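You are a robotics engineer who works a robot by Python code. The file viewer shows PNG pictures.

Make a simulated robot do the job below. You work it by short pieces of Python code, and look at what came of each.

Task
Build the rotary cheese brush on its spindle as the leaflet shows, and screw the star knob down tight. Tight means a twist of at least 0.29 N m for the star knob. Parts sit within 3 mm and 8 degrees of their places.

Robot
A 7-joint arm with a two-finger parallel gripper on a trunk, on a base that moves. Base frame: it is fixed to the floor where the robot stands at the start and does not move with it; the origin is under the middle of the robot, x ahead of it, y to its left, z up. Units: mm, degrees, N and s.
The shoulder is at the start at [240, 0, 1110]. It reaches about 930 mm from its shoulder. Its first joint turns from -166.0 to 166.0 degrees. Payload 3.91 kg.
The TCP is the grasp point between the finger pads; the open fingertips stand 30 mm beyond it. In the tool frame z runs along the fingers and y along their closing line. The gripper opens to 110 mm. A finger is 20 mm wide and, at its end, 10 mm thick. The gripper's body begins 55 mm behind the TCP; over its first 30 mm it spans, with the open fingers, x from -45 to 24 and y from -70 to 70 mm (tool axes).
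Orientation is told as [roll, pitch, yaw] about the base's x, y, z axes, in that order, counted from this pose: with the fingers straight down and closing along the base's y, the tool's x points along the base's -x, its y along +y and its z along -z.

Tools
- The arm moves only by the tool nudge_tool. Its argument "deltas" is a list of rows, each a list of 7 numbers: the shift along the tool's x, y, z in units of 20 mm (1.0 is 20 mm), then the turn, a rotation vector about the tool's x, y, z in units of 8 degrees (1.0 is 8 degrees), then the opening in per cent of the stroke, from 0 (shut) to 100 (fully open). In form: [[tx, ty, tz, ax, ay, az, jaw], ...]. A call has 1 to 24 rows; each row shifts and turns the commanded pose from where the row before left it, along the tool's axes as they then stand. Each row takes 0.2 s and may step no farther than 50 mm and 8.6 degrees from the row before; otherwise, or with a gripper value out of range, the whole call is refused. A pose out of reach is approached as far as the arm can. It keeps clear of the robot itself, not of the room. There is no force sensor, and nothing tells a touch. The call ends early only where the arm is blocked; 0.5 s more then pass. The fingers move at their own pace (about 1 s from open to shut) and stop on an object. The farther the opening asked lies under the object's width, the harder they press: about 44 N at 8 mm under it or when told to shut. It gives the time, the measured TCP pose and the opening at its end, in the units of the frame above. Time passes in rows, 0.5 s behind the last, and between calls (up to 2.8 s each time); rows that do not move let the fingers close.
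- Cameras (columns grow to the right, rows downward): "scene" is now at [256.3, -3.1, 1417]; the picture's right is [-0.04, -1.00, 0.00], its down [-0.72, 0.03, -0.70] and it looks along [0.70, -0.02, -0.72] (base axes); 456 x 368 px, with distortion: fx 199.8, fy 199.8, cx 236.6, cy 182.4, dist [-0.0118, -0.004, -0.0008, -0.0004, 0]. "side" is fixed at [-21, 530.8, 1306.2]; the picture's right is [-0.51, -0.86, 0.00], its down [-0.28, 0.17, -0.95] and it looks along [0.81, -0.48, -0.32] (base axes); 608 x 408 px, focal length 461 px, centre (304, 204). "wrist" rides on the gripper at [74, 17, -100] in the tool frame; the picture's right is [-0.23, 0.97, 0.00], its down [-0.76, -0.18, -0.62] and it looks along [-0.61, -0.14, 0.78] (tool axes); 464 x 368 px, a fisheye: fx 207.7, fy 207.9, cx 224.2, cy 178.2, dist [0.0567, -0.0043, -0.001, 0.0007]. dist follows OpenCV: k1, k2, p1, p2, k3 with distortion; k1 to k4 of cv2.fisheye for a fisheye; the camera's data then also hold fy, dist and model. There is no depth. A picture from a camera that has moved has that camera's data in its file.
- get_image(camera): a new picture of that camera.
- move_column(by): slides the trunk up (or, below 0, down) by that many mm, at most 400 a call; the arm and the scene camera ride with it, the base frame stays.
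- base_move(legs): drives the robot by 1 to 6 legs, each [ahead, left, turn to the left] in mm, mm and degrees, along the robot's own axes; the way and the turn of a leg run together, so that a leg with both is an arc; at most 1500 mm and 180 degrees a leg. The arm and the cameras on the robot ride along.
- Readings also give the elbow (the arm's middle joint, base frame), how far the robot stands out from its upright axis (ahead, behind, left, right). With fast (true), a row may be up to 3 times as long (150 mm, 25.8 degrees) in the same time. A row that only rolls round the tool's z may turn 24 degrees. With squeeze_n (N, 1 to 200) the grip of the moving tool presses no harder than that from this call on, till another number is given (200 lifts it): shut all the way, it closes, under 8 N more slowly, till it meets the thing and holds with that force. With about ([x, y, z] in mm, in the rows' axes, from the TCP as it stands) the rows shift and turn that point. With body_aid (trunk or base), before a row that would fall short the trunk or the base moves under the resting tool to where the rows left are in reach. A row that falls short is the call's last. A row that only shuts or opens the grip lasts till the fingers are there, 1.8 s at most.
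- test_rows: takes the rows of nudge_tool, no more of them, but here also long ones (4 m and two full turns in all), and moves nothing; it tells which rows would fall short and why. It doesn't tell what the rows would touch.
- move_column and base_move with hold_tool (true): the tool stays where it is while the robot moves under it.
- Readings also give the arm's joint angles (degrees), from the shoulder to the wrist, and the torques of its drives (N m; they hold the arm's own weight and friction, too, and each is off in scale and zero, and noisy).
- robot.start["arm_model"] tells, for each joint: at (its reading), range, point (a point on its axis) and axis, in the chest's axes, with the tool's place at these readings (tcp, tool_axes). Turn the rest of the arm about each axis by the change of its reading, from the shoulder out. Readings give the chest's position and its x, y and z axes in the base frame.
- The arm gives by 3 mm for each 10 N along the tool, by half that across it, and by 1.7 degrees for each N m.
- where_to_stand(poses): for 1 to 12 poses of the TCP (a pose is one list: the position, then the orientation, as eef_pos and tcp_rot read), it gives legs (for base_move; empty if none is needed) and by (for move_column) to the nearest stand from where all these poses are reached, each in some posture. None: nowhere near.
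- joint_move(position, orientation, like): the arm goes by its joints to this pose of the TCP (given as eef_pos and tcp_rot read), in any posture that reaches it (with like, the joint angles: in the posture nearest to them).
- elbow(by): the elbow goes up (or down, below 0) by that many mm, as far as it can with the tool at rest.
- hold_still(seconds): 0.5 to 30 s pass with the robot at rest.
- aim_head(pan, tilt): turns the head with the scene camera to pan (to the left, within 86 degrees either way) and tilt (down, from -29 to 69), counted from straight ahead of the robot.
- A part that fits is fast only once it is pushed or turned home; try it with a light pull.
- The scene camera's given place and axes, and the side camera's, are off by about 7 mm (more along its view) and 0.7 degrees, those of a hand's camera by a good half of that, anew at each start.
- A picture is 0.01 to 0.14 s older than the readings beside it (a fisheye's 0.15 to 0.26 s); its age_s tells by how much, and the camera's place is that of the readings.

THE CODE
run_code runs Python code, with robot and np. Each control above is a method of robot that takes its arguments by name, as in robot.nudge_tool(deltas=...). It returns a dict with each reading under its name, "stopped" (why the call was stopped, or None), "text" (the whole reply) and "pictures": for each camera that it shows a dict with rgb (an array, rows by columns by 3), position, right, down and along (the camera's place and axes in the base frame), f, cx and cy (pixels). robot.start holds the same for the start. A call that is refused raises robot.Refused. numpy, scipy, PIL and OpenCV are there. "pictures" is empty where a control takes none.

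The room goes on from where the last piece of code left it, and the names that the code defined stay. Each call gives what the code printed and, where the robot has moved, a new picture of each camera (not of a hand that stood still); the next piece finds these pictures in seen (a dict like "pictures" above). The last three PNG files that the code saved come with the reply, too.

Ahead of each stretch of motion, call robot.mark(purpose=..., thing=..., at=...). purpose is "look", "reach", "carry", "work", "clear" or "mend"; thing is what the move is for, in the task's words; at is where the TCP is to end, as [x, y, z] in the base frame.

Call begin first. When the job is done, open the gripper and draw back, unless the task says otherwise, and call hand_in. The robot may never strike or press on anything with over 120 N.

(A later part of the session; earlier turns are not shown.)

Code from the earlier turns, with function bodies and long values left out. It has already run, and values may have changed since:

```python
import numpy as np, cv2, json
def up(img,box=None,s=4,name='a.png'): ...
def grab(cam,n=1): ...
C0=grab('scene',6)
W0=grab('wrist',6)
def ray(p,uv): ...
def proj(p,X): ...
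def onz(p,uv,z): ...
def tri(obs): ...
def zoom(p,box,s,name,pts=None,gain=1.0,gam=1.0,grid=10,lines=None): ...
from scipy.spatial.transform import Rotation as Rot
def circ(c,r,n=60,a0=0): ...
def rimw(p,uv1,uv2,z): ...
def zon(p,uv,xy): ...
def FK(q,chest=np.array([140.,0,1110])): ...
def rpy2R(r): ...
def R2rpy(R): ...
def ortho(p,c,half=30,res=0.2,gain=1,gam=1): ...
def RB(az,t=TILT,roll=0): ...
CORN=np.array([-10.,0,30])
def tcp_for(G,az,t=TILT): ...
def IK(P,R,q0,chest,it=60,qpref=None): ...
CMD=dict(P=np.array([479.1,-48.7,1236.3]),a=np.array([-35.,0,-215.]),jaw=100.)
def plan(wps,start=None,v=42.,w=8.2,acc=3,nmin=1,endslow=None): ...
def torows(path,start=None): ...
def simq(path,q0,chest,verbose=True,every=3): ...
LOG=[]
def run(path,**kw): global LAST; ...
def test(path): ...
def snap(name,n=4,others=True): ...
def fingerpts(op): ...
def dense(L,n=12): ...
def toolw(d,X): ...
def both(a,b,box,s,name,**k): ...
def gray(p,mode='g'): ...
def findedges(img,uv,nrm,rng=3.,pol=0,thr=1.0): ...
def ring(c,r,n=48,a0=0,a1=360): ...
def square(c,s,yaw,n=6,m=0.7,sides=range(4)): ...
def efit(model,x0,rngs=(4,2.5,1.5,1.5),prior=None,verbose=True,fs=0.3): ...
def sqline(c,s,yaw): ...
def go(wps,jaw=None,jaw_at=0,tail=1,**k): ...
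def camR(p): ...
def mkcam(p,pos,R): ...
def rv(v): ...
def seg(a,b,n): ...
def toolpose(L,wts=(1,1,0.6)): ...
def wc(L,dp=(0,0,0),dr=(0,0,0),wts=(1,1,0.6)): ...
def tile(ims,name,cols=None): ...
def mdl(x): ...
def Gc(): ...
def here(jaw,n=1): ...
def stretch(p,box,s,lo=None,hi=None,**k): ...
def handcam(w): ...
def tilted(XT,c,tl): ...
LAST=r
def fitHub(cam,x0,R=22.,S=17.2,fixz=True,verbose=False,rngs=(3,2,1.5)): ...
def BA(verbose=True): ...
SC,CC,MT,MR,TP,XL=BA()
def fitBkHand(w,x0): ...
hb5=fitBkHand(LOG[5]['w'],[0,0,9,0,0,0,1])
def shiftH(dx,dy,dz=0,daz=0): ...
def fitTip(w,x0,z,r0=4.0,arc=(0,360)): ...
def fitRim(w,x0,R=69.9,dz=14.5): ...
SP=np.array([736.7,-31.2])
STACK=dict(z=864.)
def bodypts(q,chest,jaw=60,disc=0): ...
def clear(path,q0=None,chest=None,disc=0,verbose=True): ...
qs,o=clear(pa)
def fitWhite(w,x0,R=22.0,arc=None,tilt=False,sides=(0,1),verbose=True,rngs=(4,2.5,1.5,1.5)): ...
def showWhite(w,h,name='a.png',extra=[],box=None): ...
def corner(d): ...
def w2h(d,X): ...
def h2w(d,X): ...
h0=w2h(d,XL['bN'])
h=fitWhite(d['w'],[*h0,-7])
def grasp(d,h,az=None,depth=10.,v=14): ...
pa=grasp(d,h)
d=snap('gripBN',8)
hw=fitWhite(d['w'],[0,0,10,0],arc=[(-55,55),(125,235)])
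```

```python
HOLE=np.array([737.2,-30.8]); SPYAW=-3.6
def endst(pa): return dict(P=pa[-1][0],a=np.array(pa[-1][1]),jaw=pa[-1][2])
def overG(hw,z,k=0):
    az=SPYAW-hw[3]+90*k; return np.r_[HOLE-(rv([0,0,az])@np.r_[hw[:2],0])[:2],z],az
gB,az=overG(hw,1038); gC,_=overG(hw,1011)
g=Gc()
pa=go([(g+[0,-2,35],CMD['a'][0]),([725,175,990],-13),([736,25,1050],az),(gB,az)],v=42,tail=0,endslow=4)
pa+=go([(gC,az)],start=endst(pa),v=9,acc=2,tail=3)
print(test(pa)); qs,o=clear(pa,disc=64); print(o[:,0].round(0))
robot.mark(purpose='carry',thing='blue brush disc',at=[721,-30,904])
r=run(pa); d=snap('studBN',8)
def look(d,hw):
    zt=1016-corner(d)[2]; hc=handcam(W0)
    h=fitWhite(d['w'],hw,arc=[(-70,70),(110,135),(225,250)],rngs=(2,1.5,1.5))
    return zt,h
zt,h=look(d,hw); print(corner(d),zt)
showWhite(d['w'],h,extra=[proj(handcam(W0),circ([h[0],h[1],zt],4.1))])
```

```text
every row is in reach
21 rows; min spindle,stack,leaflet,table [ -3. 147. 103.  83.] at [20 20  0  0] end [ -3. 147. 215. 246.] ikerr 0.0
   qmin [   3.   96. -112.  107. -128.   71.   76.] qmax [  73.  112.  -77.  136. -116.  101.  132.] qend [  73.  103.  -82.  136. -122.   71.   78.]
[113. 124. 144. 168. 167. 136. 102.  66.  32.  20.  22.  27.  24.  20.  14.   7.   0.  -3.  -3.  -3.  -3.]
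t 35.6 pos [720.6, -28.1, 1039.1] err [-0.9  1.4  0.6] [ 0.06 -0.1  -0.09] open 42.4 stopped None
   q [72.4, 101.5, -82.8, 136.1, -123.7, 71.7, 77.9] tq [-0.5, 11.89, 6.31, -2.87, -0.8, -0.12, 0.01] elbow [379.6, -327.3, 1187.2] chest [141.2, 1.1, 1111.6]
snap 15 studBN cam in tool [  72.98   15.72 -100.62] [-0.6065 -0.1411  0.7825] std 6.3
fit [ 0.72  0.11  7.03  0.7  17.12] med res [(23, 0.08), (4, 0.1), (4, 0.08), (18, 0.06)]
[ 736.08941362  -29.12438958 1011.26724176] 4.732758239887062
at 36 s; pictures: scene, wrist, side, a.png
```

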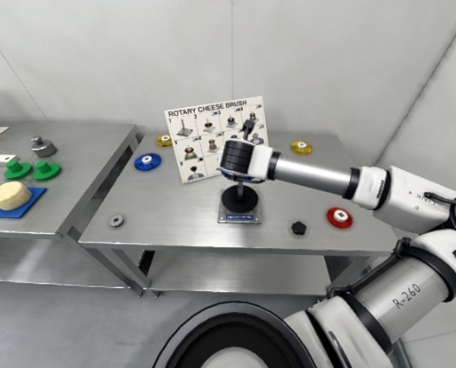

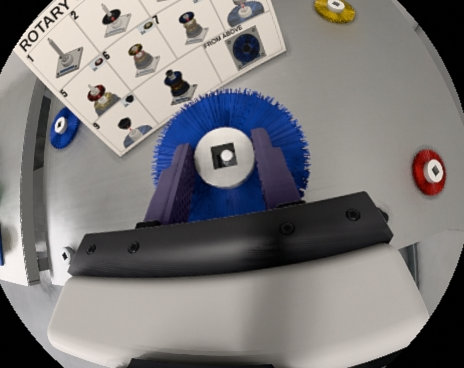

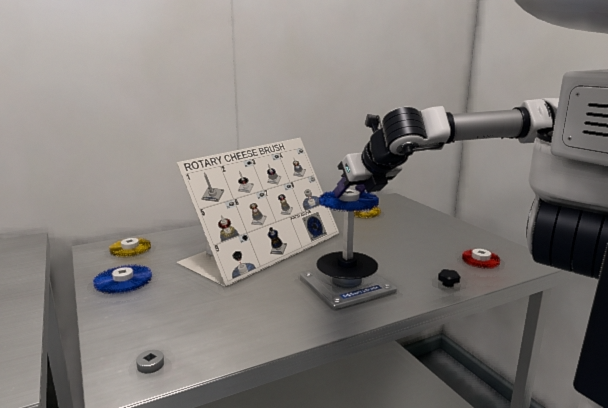

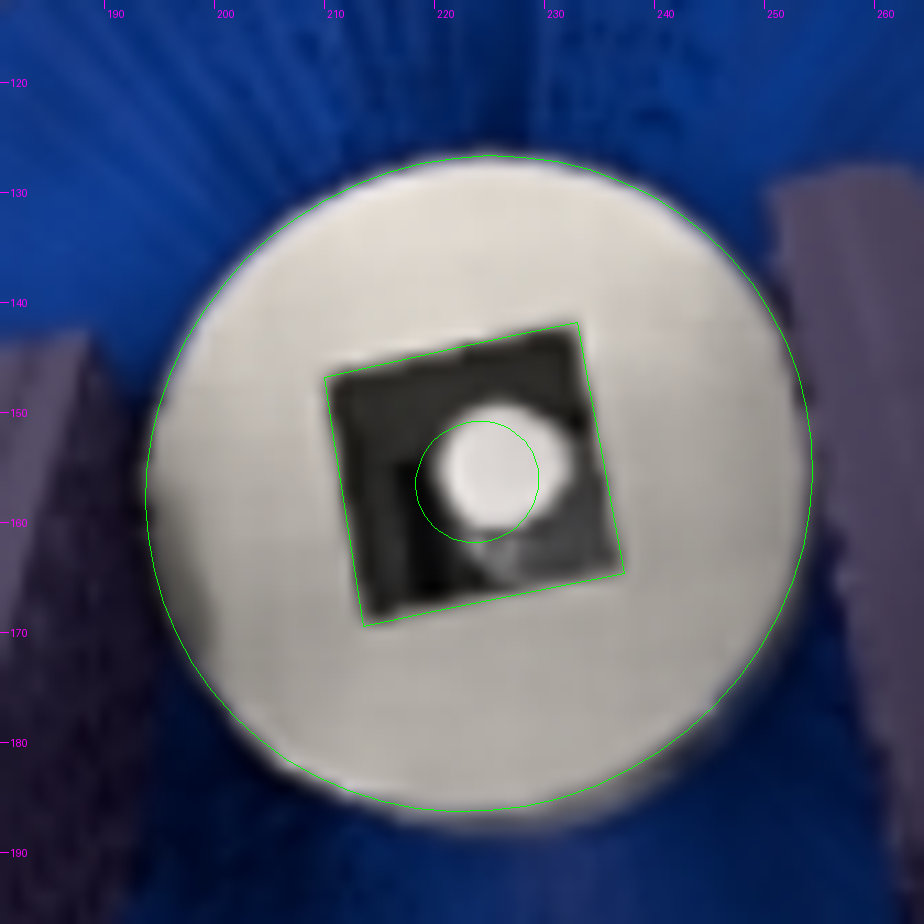

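```python
def holefix(w,x0,z,sides=(0,1,2,3)):
    G=gray(w); c=handcam(w)
    x=efit(lambda x:[(c,G,*square([x[0],x[1],z],x[3],x[2],n=9,sides=sides),1,1)],[x0[0],x0[1],x0[3],17.1],rngs=(2,1.5,1.5))
    return np.array([x[0],x[1],z,x[2],x[3]])
def thick(w,h):
    G=gray(w); c=handcam(w)
    return efit(lambda x:[(c,G,*square([h[0],h[1],h[2]-x[0]],h[4],h[3],n=7,m=.4,sides=(0,)),-1,1)],[21.])
hw=holefix(d['w'],h,9.3); T=thick(LOG[14]['w'],hw)[0]; print('black thickness'); thick(LOG[5]['w'],np.r_[hb5[:4],17.25])
tp=fitTip(d['w'],[hw[0]+.7,hw[1]-1.5],zt); dl=tp[:2]-hw[:2]; print('delta',dl)
def slide(dl,zend,daz=0,k=0.8,zs=984):
    g1,az=shiftH(k*dl[0],k*dl[1],-3,daz); g2=np.r_[g1[:2],min(zs,g1[2]-1)]; g3=np.r_[g1[:2],zend]
    pa=go([(g1,az)],v=4,acc=1,tail=0)
    if zend<zs-15:
        pa+=go([(g2,az)],start=endst(pa),v=5,acc=1,tail=0); pa+=go([(g3,az)],start=endst(pa),v=15,acc=2,endslow=5,tail=2)
    else: pa+=go([(g3,az)],start=endst(pa),v=4.5,acc=1,endslow=2,tail=2)
    return pa
pa=slide(dl,862.7+T-9.3-0.7); print(len(pa),test(pa),endst(pa)['P']+RB(*endst(pa)['a'])@CORN)
```

```text
fit [ 0.2  -0.09  0.48 16.61] med res [(36, 0.07)]
fit [21.02] med res [(7, 0.1)]
black thickness
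fit [14.86] med res [(7, 0.08)]
fit [ 1.43 -1.69  4.15] med res [(36, 0.09)]
delta [ 1.22572414 -1.59645847]
18 every row is in reach [737.97167386 -32.03985028 873.72207643]
at 36 s; pictures: scene, wrist, side
```

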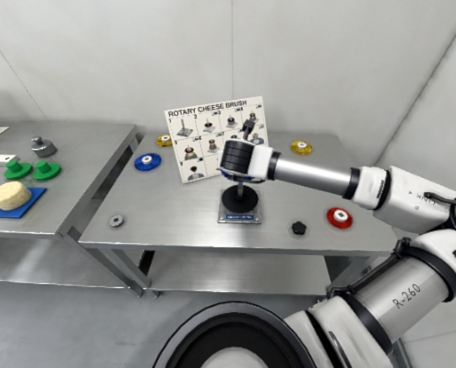

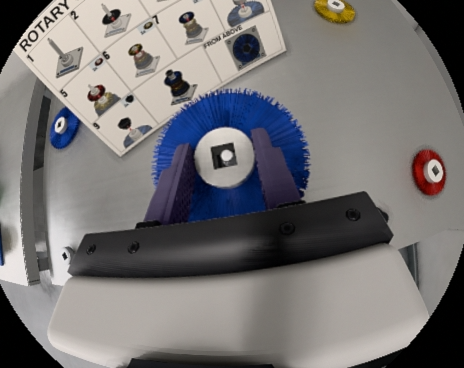

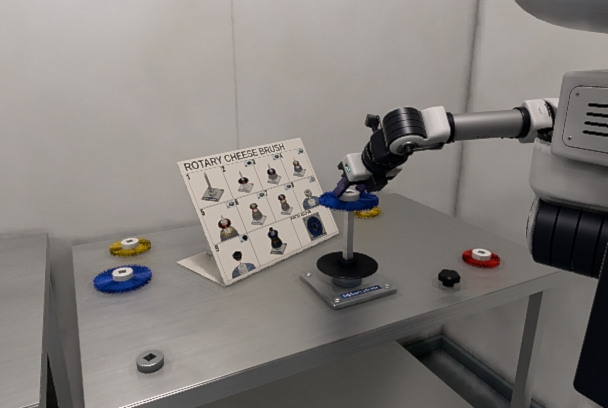

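```python
pa=slide(dl,877.5)
r=run(pa); d=snap('lowBN',6); print(corner(d))
def cmpdisc(i,j,box=(140,80,320,215),name='a.png'): tile([zoom(LOG[i]['w'],box,4,None),zoom(LOG[j]['w'],box,4,None)],name)
cmpdisc(15,16)
zoom(d['s'],(300,190,410,310),8,'b.png',gain=1.6)
```

```text
t 39.3 pos [720.9, -30.3, 909.1] err [-1.5  0.6  4.1] [-0.03 -0.4  -0.06] open 42.4 stopped None
   q [70.6, 90.4, -102.9, 135.8, -147.9, 69.2, 83.9] tq [-0.36, 10.53, 3.68, -0.12, 0.0, -0.03, 0.01] elbow [392.6, -329.1, 1110.5] chest [139.3, 0.7, 1112.6]
snap 16 lowBN cam in tool [  74.42   16.93 -100.54] [-0.6069 -0.1422  0.782 ] std 5.0
[736.91046488 -31.60358092 880.89703882]
at 39 s; pictures: scene, wrist, side, a.png, b.png
```

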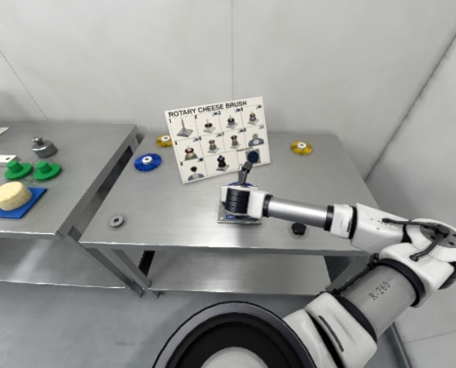

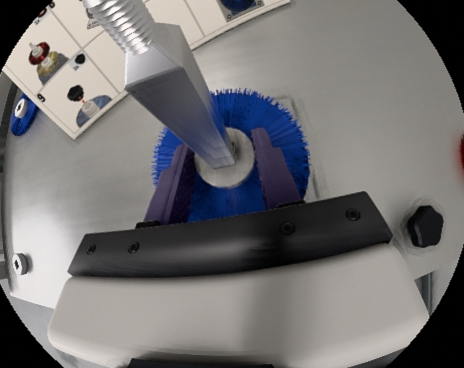

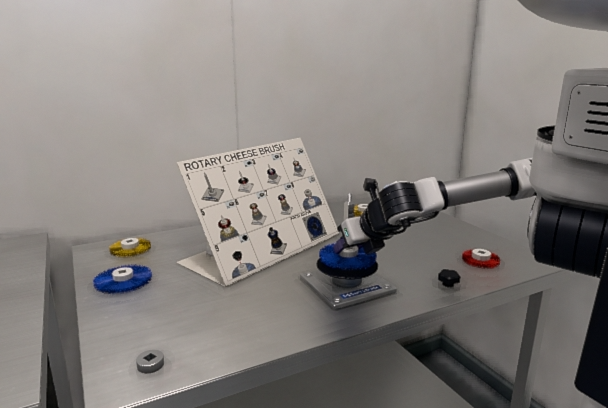

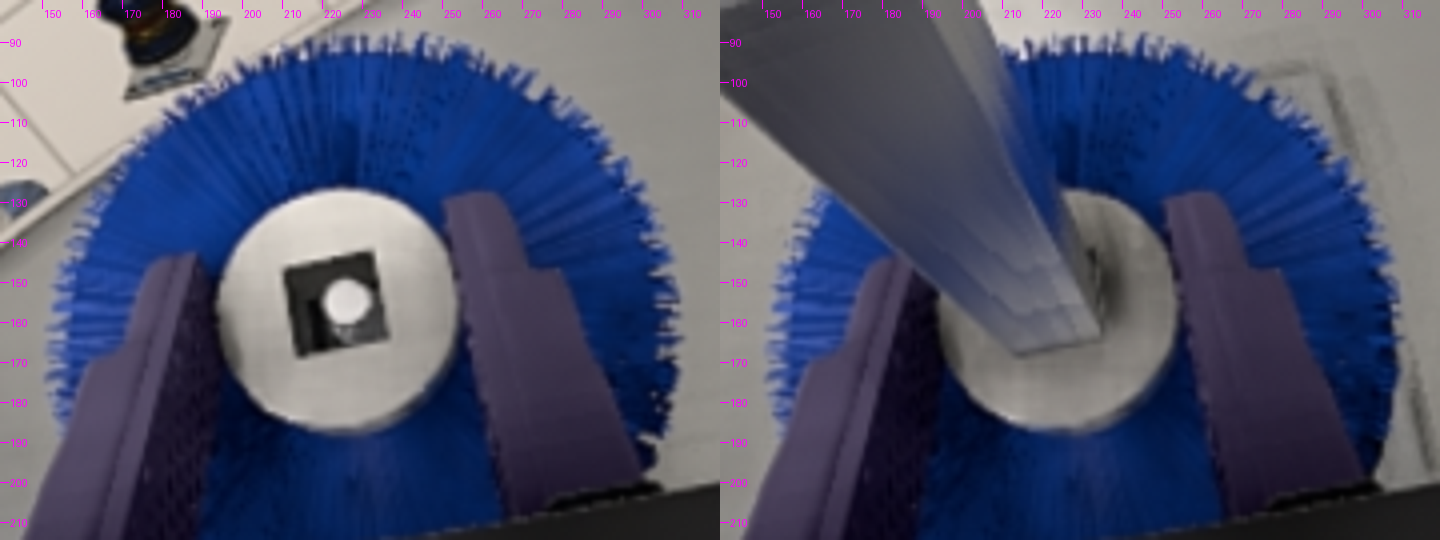

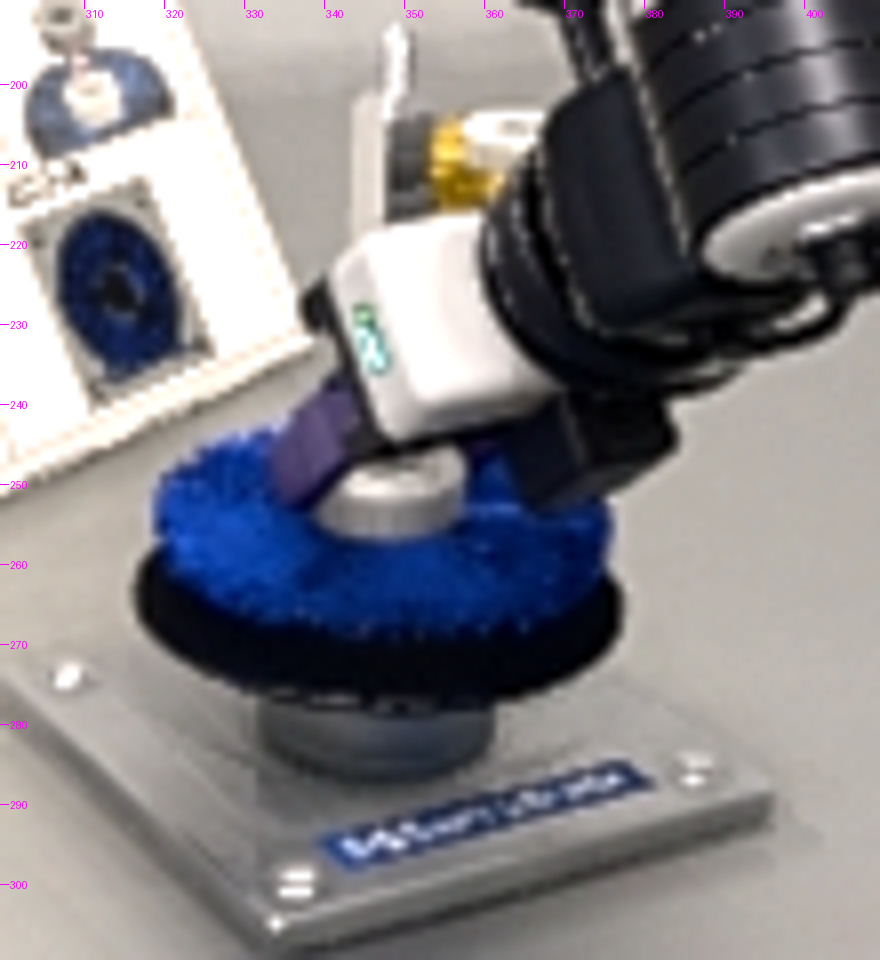

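```python
STACK['z']=888
zoom(C0,(330,170,456,368),5,'a.png',gain=1.3)
print(onz(CC,[(366,270),(385,312)],0).round(0))
print(onz(CC,[(403,250.5),(78,241.5),(337,135.5)],800).round(0))
st=dict(CMD); st['jaw']=58
p1=go([(Gc()+[-40,2,26],-4),([692,-150,935],8)],start=st,v=30,tail=0); print(test(p1)); q1,o=clear(p1); print(o[:,:2].T.round(0))
for b in ([70,-240],[90,-210]):
    chest=np.array([140+b[0],b[1],1110.]); st=endst(p1); st['P']=st['P']+[*b,0]
    p2=go([([1108,-369,862],31.5)],start=st); q2,o=clear(p2,q1[-1],chest); print('elbow',FK(q2[-1],chest)[2][3].round(0))
    p3=go([([1108,-369,813],31.5)],start=endst(p2)); q3,o=clear(p3,q2[-1],chest)
    p4=go([([1100,-369,850],31.5),([880,-230,1000],12),([760,-70,1050],-4),([737,-31,1038],-4),([737,-31,903],-4),([697,-29,930],-4)],start=endst(p3)); q4,o=clear(p4,q3[-1],chest,disc=0); print('elbow ymin',min(FK(q,chest)[2][3][1] for q in q4))
    p5=go([([690,-150,930],5),([668,-398,862],22),([668,-398,813],22)],start=endst(p4)); q5,o=clear(p5,q4[-1],chest); print('elbow',FK(q5[-1],chest)[2][3].round(0))
```

```text
[[ 758. -934.    0.]
 [ 501. -932.    0.]]
[[ 533. -563.  800.]
 [ 597.  520.  800.]
 [1218. -606.  800.]]
every row is in reach
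9 rows; min spindle,stack,leaflet,table [ 17.   9. 198. 138.] at [0 0 0 0] end [ 74.  67. 294. 191.] ikerr 0.0
   qmin [  71.   91. -103.  136. -147.   36.   52.] qmax [  98.  104.  -97.  144. -123.   71.   84.] qend [  98.  104.  -98.  136. -123.   36.   52.]
[[17. 21. 32. 24. 23. 34. 52. 67. 74.]
 [ 9. 17. 33. 47. 54. 58. 61. 64. 67.]]
12 rows; min spindle,stack,leaflet,table [284. 251. 152. 118.] at [ 1  2  8 11] end [351. 339. 159. 118.] ikerr 0.0
   qmin [  40.   83. -109.   44. -122.   22.  -42.] qmax [ 96. 105. -91. 134. -64.  44.  50.] qend [ 40.  83. -91.  44. -64.  44. -42.]
elbow [ 605. -444. 1065.]
4 rows; min spindle,stack,leaflet,table [338. 317. 155.  69.] at [3 3 2 3] end [338. 317. 155.  69.] ikerr 0.0
   qmin [ 38.  79. -91.  39. -64.  42. -47.] qmax [ 40.  82. -90.  43. -64.  43. -43.] qend [ 38.  79. -90.  39. -64.  42. -47.]
22 rows; min spindle,stack,leaflet,table [ 17.  33. 129.  83.] at [17 18  4  0] end [ 33.  57. 249. 186.] ikerr 0.0
   qmin [  23.   80. -108.   42. -132.   23.  -45.] qmax [ 65. 116. -81. 140. -64.  98. 123.] qend [  23.  105.  -99.  140. -127.   98.  123.]
elbow ymin -521.1657716544906
14 rows; min spindle,stack,leaflet,table [ 19.  57. 254.  69.] at [ 1  1  0 12] end [320. 263. 372.  69.] ikerr 100.5
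   qmin [  26.  103. -123.  137. -144.    9.   39.] qmax [ 108.  114.  -98.  147. -129.   97.  122.] qend [ 107.  103. -123.  137. -139.   13.   39.]
elbow [ 237. -588. 1175.]
12 rows; min spindle,stack,leaflet,table [255. 228. 146. 118.] at [ 0  1  7 11] end [335. 332. 159. 118.] ikerr 0.0
   qmin [  46.   83. -109.   48. -122.   21.  -43.] qmax [ 96. 106. -92. 134. -64.  44.  50.] qend [ 46.  83. -92.  48. -64.  44. -43.]
elbow [ 605. -440. 1066.]
4 rows; min spindle,stack,leaflet,table [326. 315. 155.  69.] at [3 3 2 3] end [326. 315. 155.  69.] ikerr 0.0
   qmin [ 44.  79. -92.  44. -64.  43. -48.] qmax [ 45.  82. -91.  47. -63.  44. -44.] qend [ 44.  79. -91.  44. -63.  43. -48.]
22 rows; min spindle,stack,leaflet,table [ 17.  33. 129.  83.] at [17 18  4  0] end [ 33.  57. 249. 186.] ikerr 0.1
   qmin [  27.   80. -108.   47. -133.   22.  -46.] qmax [ 71. 117. -78. 146. -64.  99. 124.] qend [  27.  106.  -99.  146. -128.   99.  124.]
elbow ymin -509.0280830559542
14 rows; min spindle,stack,leaflet,table [-10.  58. 232.  69.] at [ 1  0  2 12] end [320. 263. 372.  69.] ikerr 132.1
   qmin [  31.  107. -125.  136. -143.    1.   21.] qmax [ 115.  119.  -97.  147. -116.   97.  123.] qend [ 110.  107. -125.  136. -122.    6.   21.]
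elbow [ 238. -549. 1197.]
at 39 s; pictures: scene, wrist, side, a.png
```

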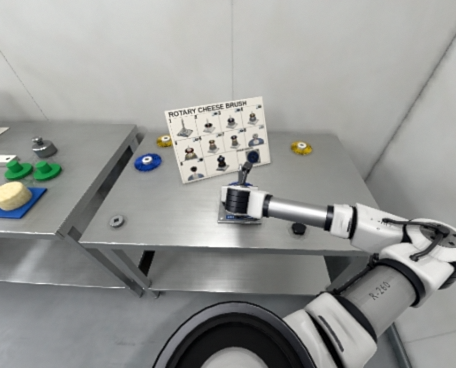

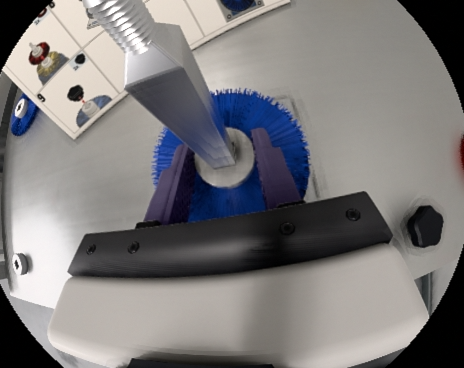

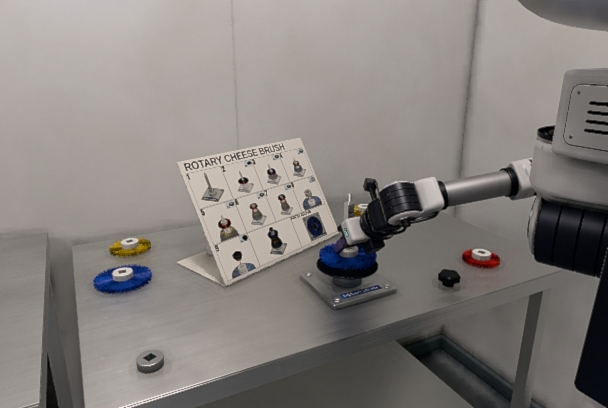

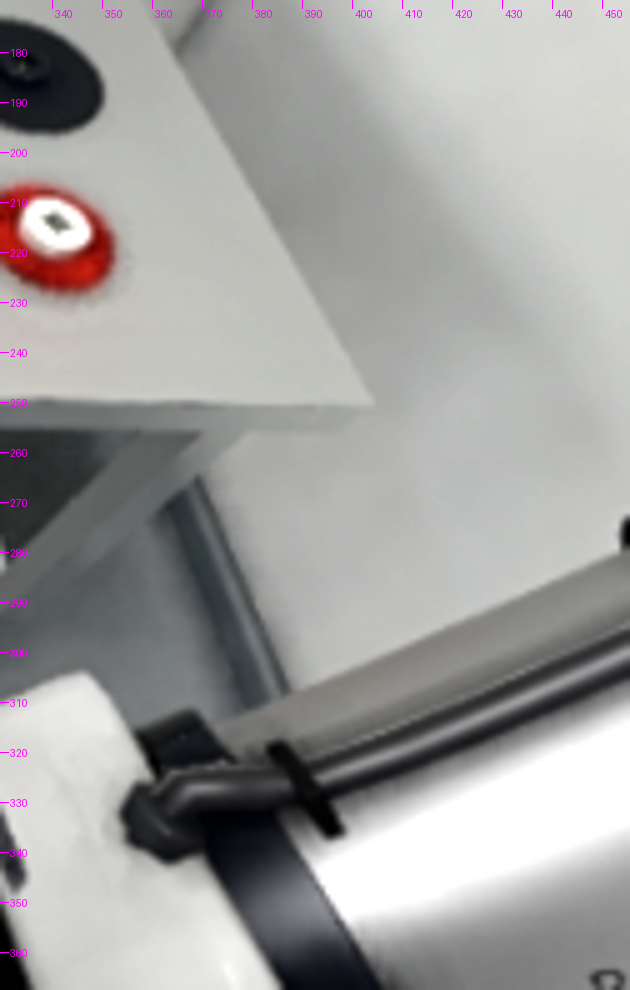

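```python
st=dict(CMD); st['jaw']=58
p1=go([(Gc()+[-41,2,26],-4),([700,-175,935],15)],start=st,v=30,tail=0); print(test(p1)); q1,o=clear(p1); print(o[:,:2].T.round(0))
for b in ([110,-160],):
    chest=np.array([140+b[0],b[1],1110.]); st=endst(p1); st['P']=st['P']+[*b,0]
    p2=go([([1108,-369,862],31.5)],start=st); q2,o=clear(p2,q1[-1],chest); print('elbow',FK(q2[-1],chest)[2][3].round(0))
    p3=go([([1108,-369,813],31.5)],start=endst(p2)); q3,o=clear(p3,q2[-1],chest)
    p4=go([([1102,-369,850],31.5),([900,-240,1000],60),([750,-70,1050],86),([737,-31,1038],86),([737,-31,903],86),([734,-75,930],86)],start=endst(p3)); q4,o=clear(p4,q3[-1],chest,disc=0); print('elbow ymin',min(FK(q,chest)[2][3][1] for q in q4))
    p5=go([([668,-398,862],22),([668,-398,813],22)],start=endst(p4)); q5,o=clear(p5,q4[-1],chest); print('elbow',FK(q5[-1],chest)[2][3].round(0))
    p6=go([([668,-398,850],22),([700,-240,1000],55),([733,-80,1050],86),([737,-31,1038],86),([737,-31,927],86),([734,-75,950],86)],start=endst(p5)); q6,o=clear(p6,q5[-1],chest,disc=0)
```

```text
every row is in reach
9 rows; min spindle,stack,leaflet,table [ 17.   9. 200. 138.] at [0 0 0 0] end [ 95.  77. 298. 191.] ikerr 0.0
   qmin [  71.   91. -103.  130. -147.   21.   32.] qmax [  98.  112.  -97.  143. -106.   71.   84.] qend [  98.  112. -103.  130. -106.   21.   32.]
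[[17. 23. 29. 19. 25. 44. 69. 86. 95.]
 [ 9. 19. 39. 50. 56. 59. 64. 72. 77.]]
11 rows; min spindle,stack,leaflet,table [239. 212. 141. 118.] at [ 0  0  6 10] end [299. 301. 159. 118.] ikerr 0.0
   qmin [  50.   83. -107.   47. -104.   19.  -48.] qmax [ 96. 111. -90. 127. -61.  47.  29.] qend [ 50.  83. -90.  47. -61.  47. -48.]
elbow [ 608. -409. 1063.]
4 rows; min spindle,stack,leaflet,table [290. 285. 155.  69.] at [3 3 2 3] end [290. 285. 155.  69.] ikerr 0.0
   qmin [ 48.  78. -90.  43. -61.  46. -53.] qmax [ 49.  82. -90.  47. -61.  47. -50.] qend [ 48.  78. -90.  43. -61.  46. -53.]
22 rows; min spindle,stack,leaflet,table [ 17.  34. 134.  82.] at [16 18  4  0] end [ 36.  57. 213. 186.] ikerr 0.0
   qmin [ 49.  79. -96.  45. -64.  46. -51.] qmax [ 77.  97. -76. 128. -48.  64. -37.] qend [ 76.  89. -92. 128. -59.  51. -47.]
elbow ymin -502.1348306969895
13 rows; min spindle,stack,leaflet,table [ 46.  57. 219.  69.] at [ 0  0  0 12] end [320. 263. 372.  69.] ikerr 0.0
   qmin [  79.   90. -114.  129.  -82.   26.  -46.] qmax [126.  95. -93. 137. -59.  50. -30.] qend [ 125.   91. -114.  130.  -82.   26.  -31.]
elbow [ 172. -475. 1101.]
19 rows; min spindle,stack,leaflet,table [ 17.  57. 202.  83.] at [13 15 15  0] end [ 36.  77. 223. 206.] ikerr 0.0
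   qmin [  70.   92. -112.  125.  -80.   27.  -49.] qmax [126. 101. -77. 136. -44.  60. -30.] qend [ 76.  94. -91. 128. -54.  49. -49.]
at 39 s; pictures: scene, wrist, side
```

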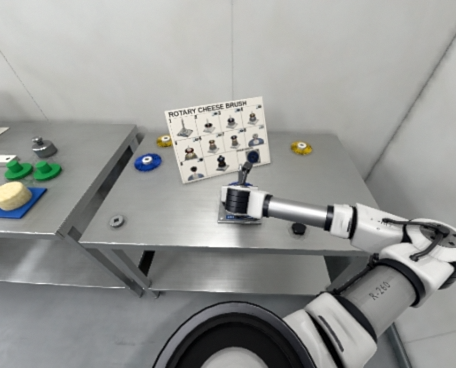

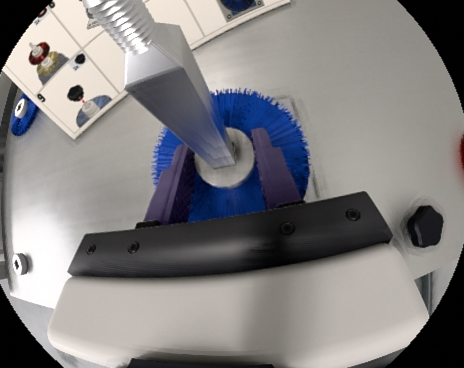

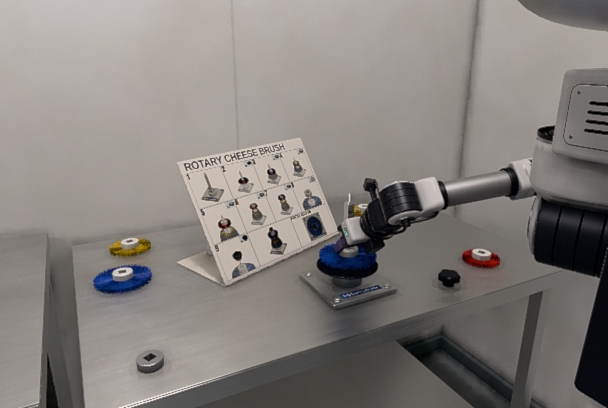

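```python
def release(up=0,jaw=58):
    p=CMD['P']+[0,0,up]; return run(([(p,CMD['a'].copy(),0)] if up else [])+[(p,CMD['a'].copy(),jaw)])
def drive(legs):
    global LAST
    c0=np.array(LAST['robot x, y, heading']); e0=np.array(LAST['eef_pos'])
    r=robot.base_move(legs=legs); LAST=r; print(r['text'])
    c1=np.array(r['robot x, y, heading']); dh=c1[2]-c0[2]
    Pn=np.r_[c1[:2],0]+rv([0,0,dh])@(CMD['P']-np.r_[c0[:2],0])
    print('cmd by odometry',Pn.round(1),'reading',r['eef_pos'])
    CMD['P']=Pn; CMD['a']=CMD['a']+[dh,0,0]
    return r
robot.mark(purpose='clear',thing='blue brush disc',at=[685,-179,962])
release(2.5)
pa=go([(Gc()+[-42,2,26],-4),([692,-85,922],2),([700,-175,935],15)],v=30,tail=0); print(test(pa)); q1,o=clear(pa)
r=run(pa)
robot.mark(purpose='reach',thing='yellow brush disc',at=[1095,-377,840])
r=drive([[110,-160,0]])
s_=grab('side',3)
tile([zoom(LOG[13]['s'],(310,185,390,295),8,None,gain=1.6),zoom(s_,(310,185,390,295),8,None,gain=1.6,lines=[proj(SC,circ([*SP,z],22)) for z in (888,)])],'a.png')
```

```text
t 40.2 pos [722.2, -30.7, 907.0] err [-0.2  0.2 -0.5] [-0.07 -0.09 -0.14] open 63.4 stopped None
   q [70.4, 90.5, -102.8, 135.5, -147.4, 69.1, 83.7] tq [-0.59, 11.65, 5.09, 1.21, -0.33, -0.02, 0.0] elbow [392.1, -326.7, 1109.8] chest [139.3, -0.5, 1112.8]
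every row is in reach
9 rows; min spindle,stack,leaflet,table [ 17.  11. 201. 140.] at [0 0 0 0] end [ 95.  77. 298. 191.] ikerr 0.0
   qmin [  71.   91. -104.  130. -147.   20.   33.] qmax [  98.  113.  -98.  144. -107.   71.   85.] qend [  98.  113. -104.  130. -107.   20.   33.]
t 42.5 pos [685.6, -178.4, 960.7] err [ 0.7  0.6 -1.8] [-0.04 -0.11  0.13] open 63.4 stopped None
   q [98.5, 109.4, -102.0, 129.8, -106.5, 23.3, 31.3] tq [-0.45, 11.44, 5.81, -2.06, -0.12, -0.53, 0.01] elbow [224.2, -342.6, 1224.9] chest [139.8, 0.4, 1110.5]
time_s: 44.6
eef_pos: [793.5, -337.0, 963.3]
tcp_rot: [0.1, 48.0, -164.8]
opening: 63.4
joint angles: [98.5, 109.5, -101.8, 129.9, -106.5, 23.4, 31.4]
joint torques: [-0.34, 11.18, 5.96, -2.06, -0.1, -0.52, -0.01]
elbow: [328.4, -499.9, 1224.7]
trunk travel left (down, up): [-627.0, 56.0]
robot x, y, heading: [107.9, -160.9, 0.0]
stands out: [724.0, 340.0, 340.0, 417.0]
chest position: [250.5, -159.3, 1112.1]
chest axes: [[1.0, 0.0016, -0.0002], [-0.0016, 1.0, 0.0003], [0.0002, -0.0003, 1.0]]
head pan, tilt: [-2.0, 45.8]
cmd by odometry [ 789.5 -342.1  962.5] reading [793.5, -337.0, 963.3]
at 45 s; pictures: scene, wrist, side, a.png
```

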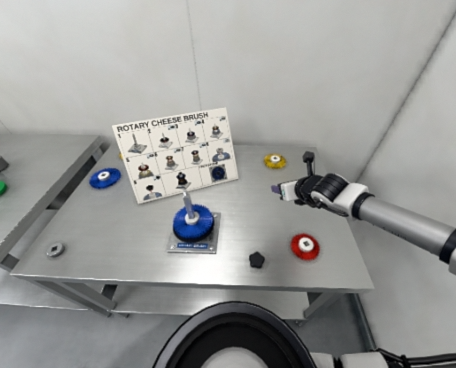

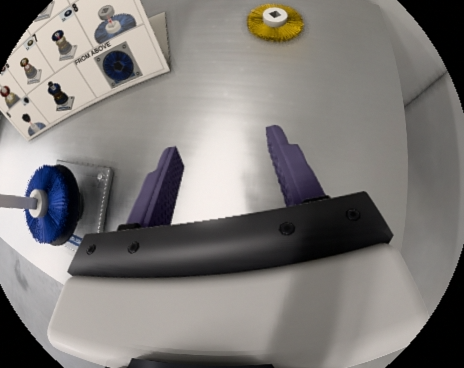

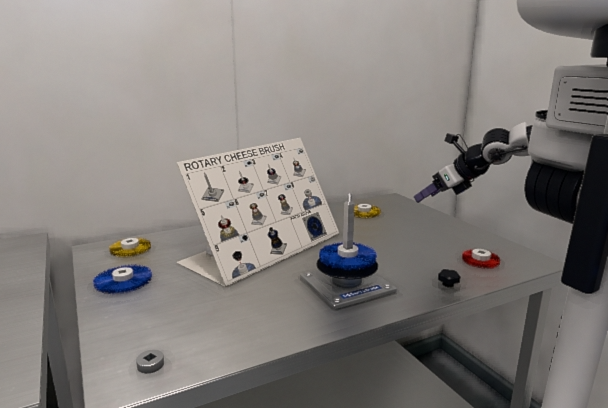

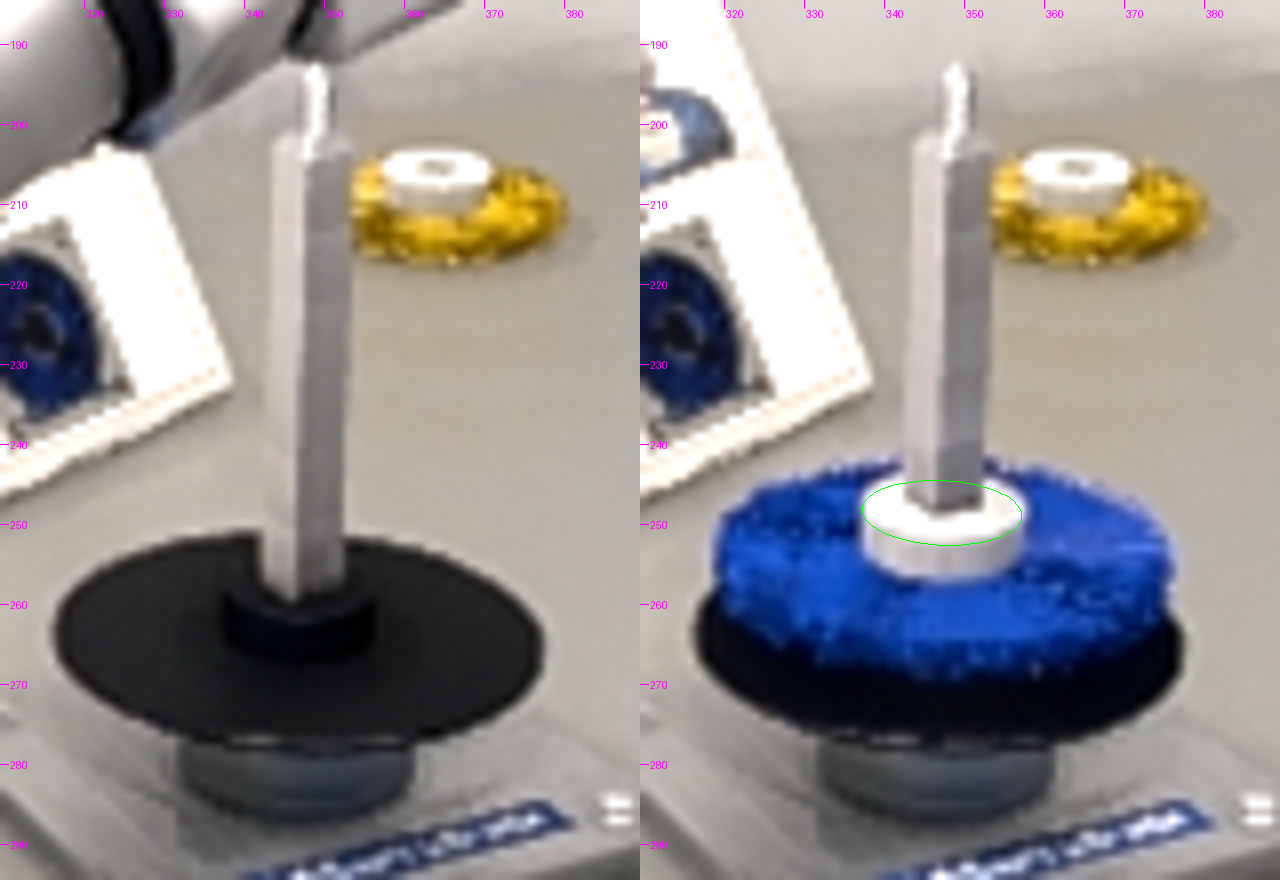

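```python
def resync(name):
    d=snap(name,6); d['tp']=toolpose(d,(1,1,0)); P,R=d['tp']
    e=np.degrees(Rot.from_matrix(R@RB(*CMD['a']).T).as_rotvec()); print('rot diff',e.round(2),'pos diff',(P-CMD['P']).round(1))
    CMD['P']=P.copy(); d['cmdP']=P.copy(); return d
d=resync('afterDrive1'); c=wc(d)
f=fitHub(c,[*XL['yR'],31.5],verbose=True)
print(XL['yR'],[ (k,proj(c,XL[k]).round(1)) for k in ('lBR','sFR','lBL')])
tile([zoom(d['w'],(int(u[0])-15,int(u[1])-15,int(u[0])+15,int(u[1])+15),11,None,pts=[u],grid=5) for u in [proj(c,XL[k])[0] for k in ('lBR','sFR','lBL','yR')]],'a.png')
pa=go([([f[0],f[1],862],f[2])],v=42,tail=3); print(test(pa)); qs,o=clear(pa)
```

```text
snap 17 afterDrive1 cam in tool [ 73.1   14.49 -99.62] [-0.6065 -0.142   0.7823] std 6.4
rot diff [-0.07 -0.03  0.13] pos diff [3.6 6.3 0.2]
fit [1107.92 -370.22   36.2    16.18] med res [(20, 0.05)]
[1108.21599938 -368.77661001  823.45025036] [('lBR', array([[169. ,  70.5]])), ('sFR', array([[ 99.6, 176.7]])), ('lBL', array([[ 28. , 140.7]]))]
every row is in reach
13 rows; min spindle,stack,leaflet,table [236. 209. 142. 118.] at [ 0  0  6 12] end [288. 291. 161. 118.] ikerr 0.0
   qmin [  47.   82. -107.   40. -104.   20.  -57.] qmax [ 97. 110. -88. 128. -58.  53.  29.] qend [ 47.  82. -88.  40. -58.  53. -57.]
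at 45 s; pictures: scene, wrist, side, a.png
```

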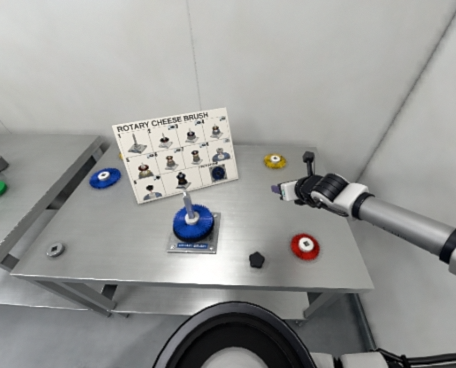

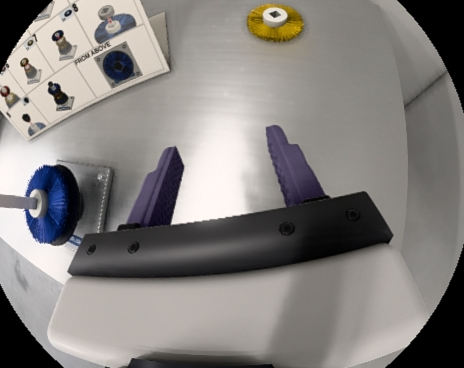

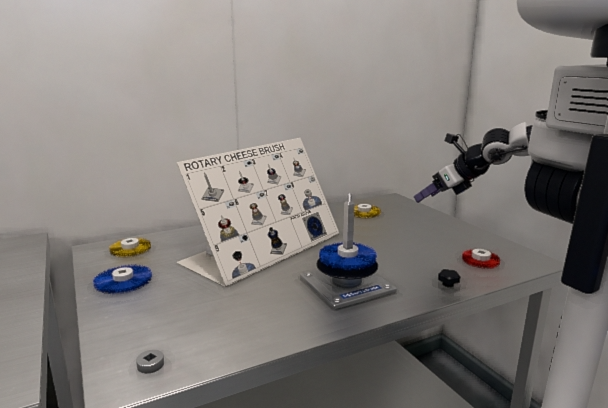

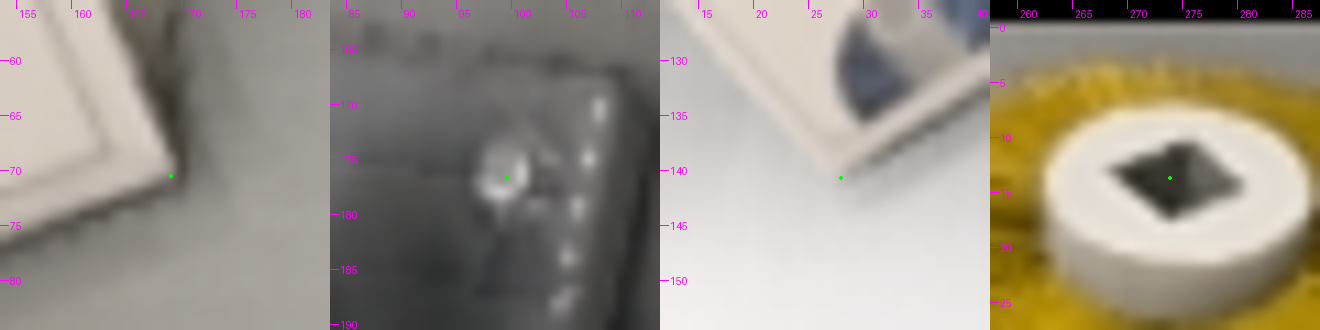

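```python
pa=go([([f[0],f[1],862],35)],v=42,tail=3); print(test(pa+go([([f[0],f[1],812],36)],start=endst(pa))))
r=run(pa); d=snap('preYR',8)
ARC=[(-80,100),(100,130),(225,280)]
h=fitWhite(d['w'],[*w2h(d,[f[0],f[1],823]),0],arc=ARC); print(h2w(d,h[:3])); showWhite(d['w'],h)
h2=holefix(d['w'],h,w2h(d,[f[0],f[1],823])[2],sides=(0,1)) if False else None
```

```text
every row is in reach
t 47.3 pos [1093.4, -379.8, 889.1] err [-1.7 -0.6 -0.4] [-0.17  0.    0.35] open 63.4 stopped None
   q [47.2, 81.1, -86.1, 41.5, -61.1, 52.5, -55.4] tq [0.13, 21.56, 4.6, 2.12, 0.45, -0.38, 0.07] elbow [616.9, -398.7, 1059.9] chest [248.5, -158.3, 1110.4]
snap 18 preYR cam in tool [ 75.29  17.48 -99.18] [-0.6045 -0.1398  0.7842] std 5.3
fit [  2.8   -0.67 -40.26  -0.18  16.84] med res [(30, 0.08), (5, 0.08), (9, 0.08), (18, 0.09)]
[1110.03932124 -369.4789943   821.52376572]
at 47 s; pictures: scene, wrist, side, a.png
```

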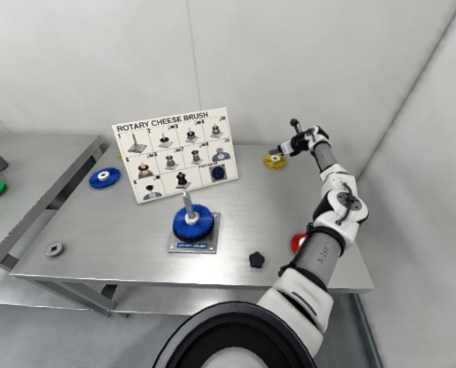

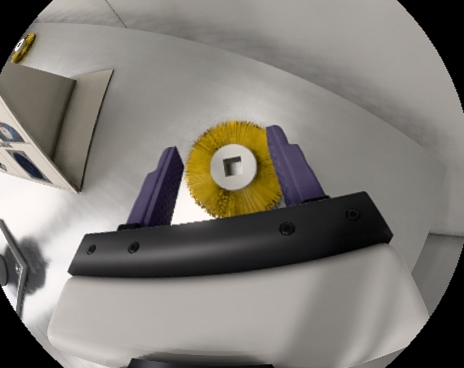

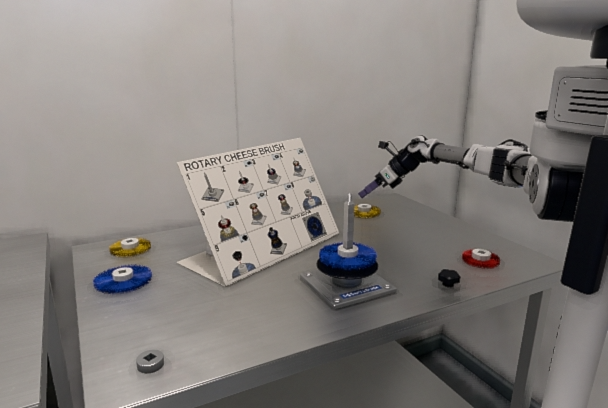

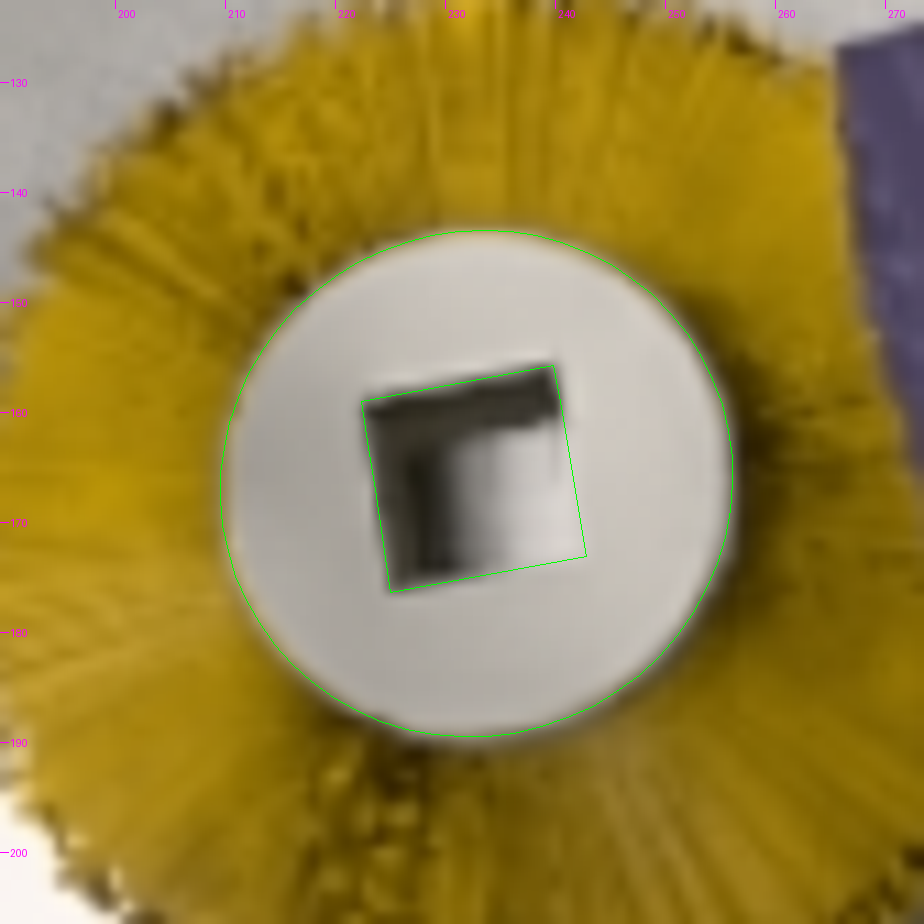

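```python
def atz(h,z):
    c=handcam(W0)['position']; h=np.array(h,float); h[:3]=c+(h[:3]-c)*(z-c[2])/(h[2]-c[2]); return h
h=atz(h,822.5-corner(d)[2])
pa=grasp(d,h); print(test(pa))
r=run(pa); d=snap('gripYR',8)
hw=fitWhite(d['w'],[0,0,9,0],R=21.85,arc=[(-70,70),(110,135),(225,250)]); print(corner(d)); showWhite(d['w'],hw)
```

```text
hub [1109.9 -369.7  822.5] off [-0.6 -0.2 -0.2] target [1110.2 -369.6  812.6] 34.81750452093498
every row is in reach
t 50.0 pos [1097.8, -377.5, 841.5] err [0.5 1.  1.4] [-0.11  0.04  0.01] open 42.4 stopped None
   q [43.9, 77.1, -85.1, 35.1, -60.6, 51.2, -60.7] tq [-0.39, 21.98, 4.22, 2.36, 0.58, -0.26, 0.03] elbow [625.8, -376.2, 1036.0] chest [248.5, -158.4, 1110.5]
snap 19 gripYR cam in tool [ 73.47  16.99 -99.59] [-0.6058 -0.1413  0.7829] std 4.8
fit [-1.26  0.52  7.65  0.76 16.89] med res [(23, 0.05), (2, 0.76), (4, 0.19), (18, 0.08)]
[1110.59676549 -368.80816121  813.32917857]
at 50 s; pictures: scene, wrist, side, a.png
```

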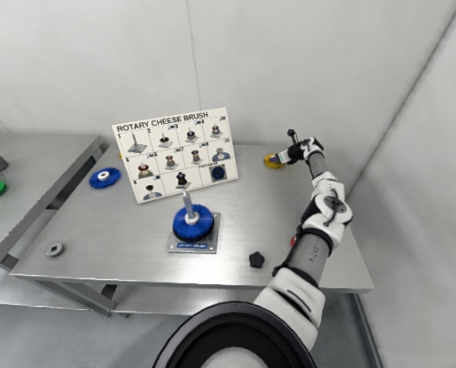

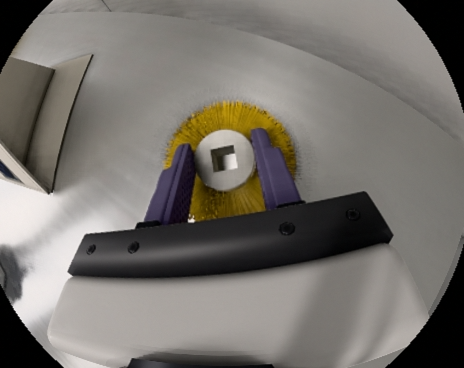

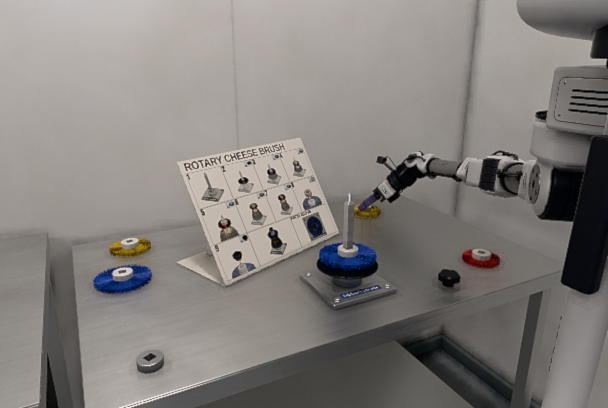

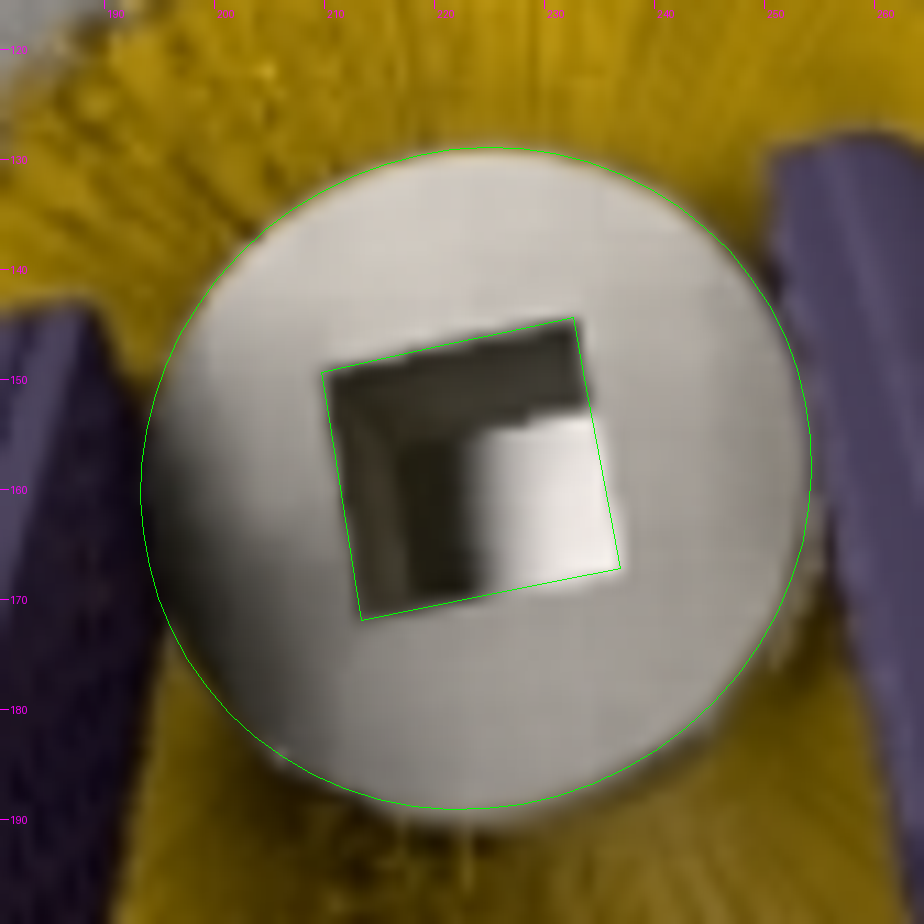

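```python
HOLE=np.array([736.9,-31.2]); hw=atz(hw,8.5)
gB,az=overG(hw,1037,1); g=Gc()
pa=go([(g+[-5,0,35],CMD['a'][0]),([900,-245,1000],60),([752,-72,1052],az),(gB,az)],v=42,tail=3,endslow=4)
print(test(pa)); qs,o=clear(pa,disc=53); print(o[:,0].round(0))
robot.mark(purpose='carry',thing='yellow brush disc',at=[736,-45,932])
r=run(pa); d=snap('overYR',8); print(corner(d),h2w(d,hw[:3]))
zt=1016-corner(d)[2]; th=w2h(d,[736.7,-31.2,1016]); print(th)
showWhite(d['w'],hw,extra=[proj(handcam(W0),circ([hw[0],hw[1],zt],4.1))])
```

```text
every row is in reach
20 rows; min spindle,stack,leaflet,table [ 20. 148. 106.  82.] at [14 19  5  0] end [ 23. 148. 237. 250.] ikerr 0.0
   qmin [ 45.  78. -88.  38. -63.  51. -59.] qmax [ 77.  95. -75. 126. -50.  66. -34.] qend [ 69.  95. -77. 126. -53.  55. -34.]
[280. 293. 313. 328. 333. 303. 274. 236. 197. 158. 117.  78.  42.  22.  20.  25.  23.  23.  23.  23.]
t 54.1 pos [736.0, -46.8, 1063.5] err [-0.2 -1.5 -1. ] [-0.01 -0.13  0.21] open 42.4 stopped None
   q [69.6, 94.9, -77.9, 126.4, -54.1, 54.9, -34.2] tq [-0.18, 11.02, 6.38, -2.55, 0.46, -0.5, -0.03] elbow [506.2, -481.3, 1154.2] chest [248.2, -160.1, 1112.7]
snap 20 overYR cam in tool [  74.59   15.71 -100.33] [-0.609  -0.1411  0.7806] std 5.2
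[ 736.78063792  -30.79208605 1036.37425213] [ 736.24823336  -32.24367699 1044.87503676]
[ -0.38986164   0.09410323 -20.37454782]
at 54 s; pictures: scene, wrist, side, a.png
```

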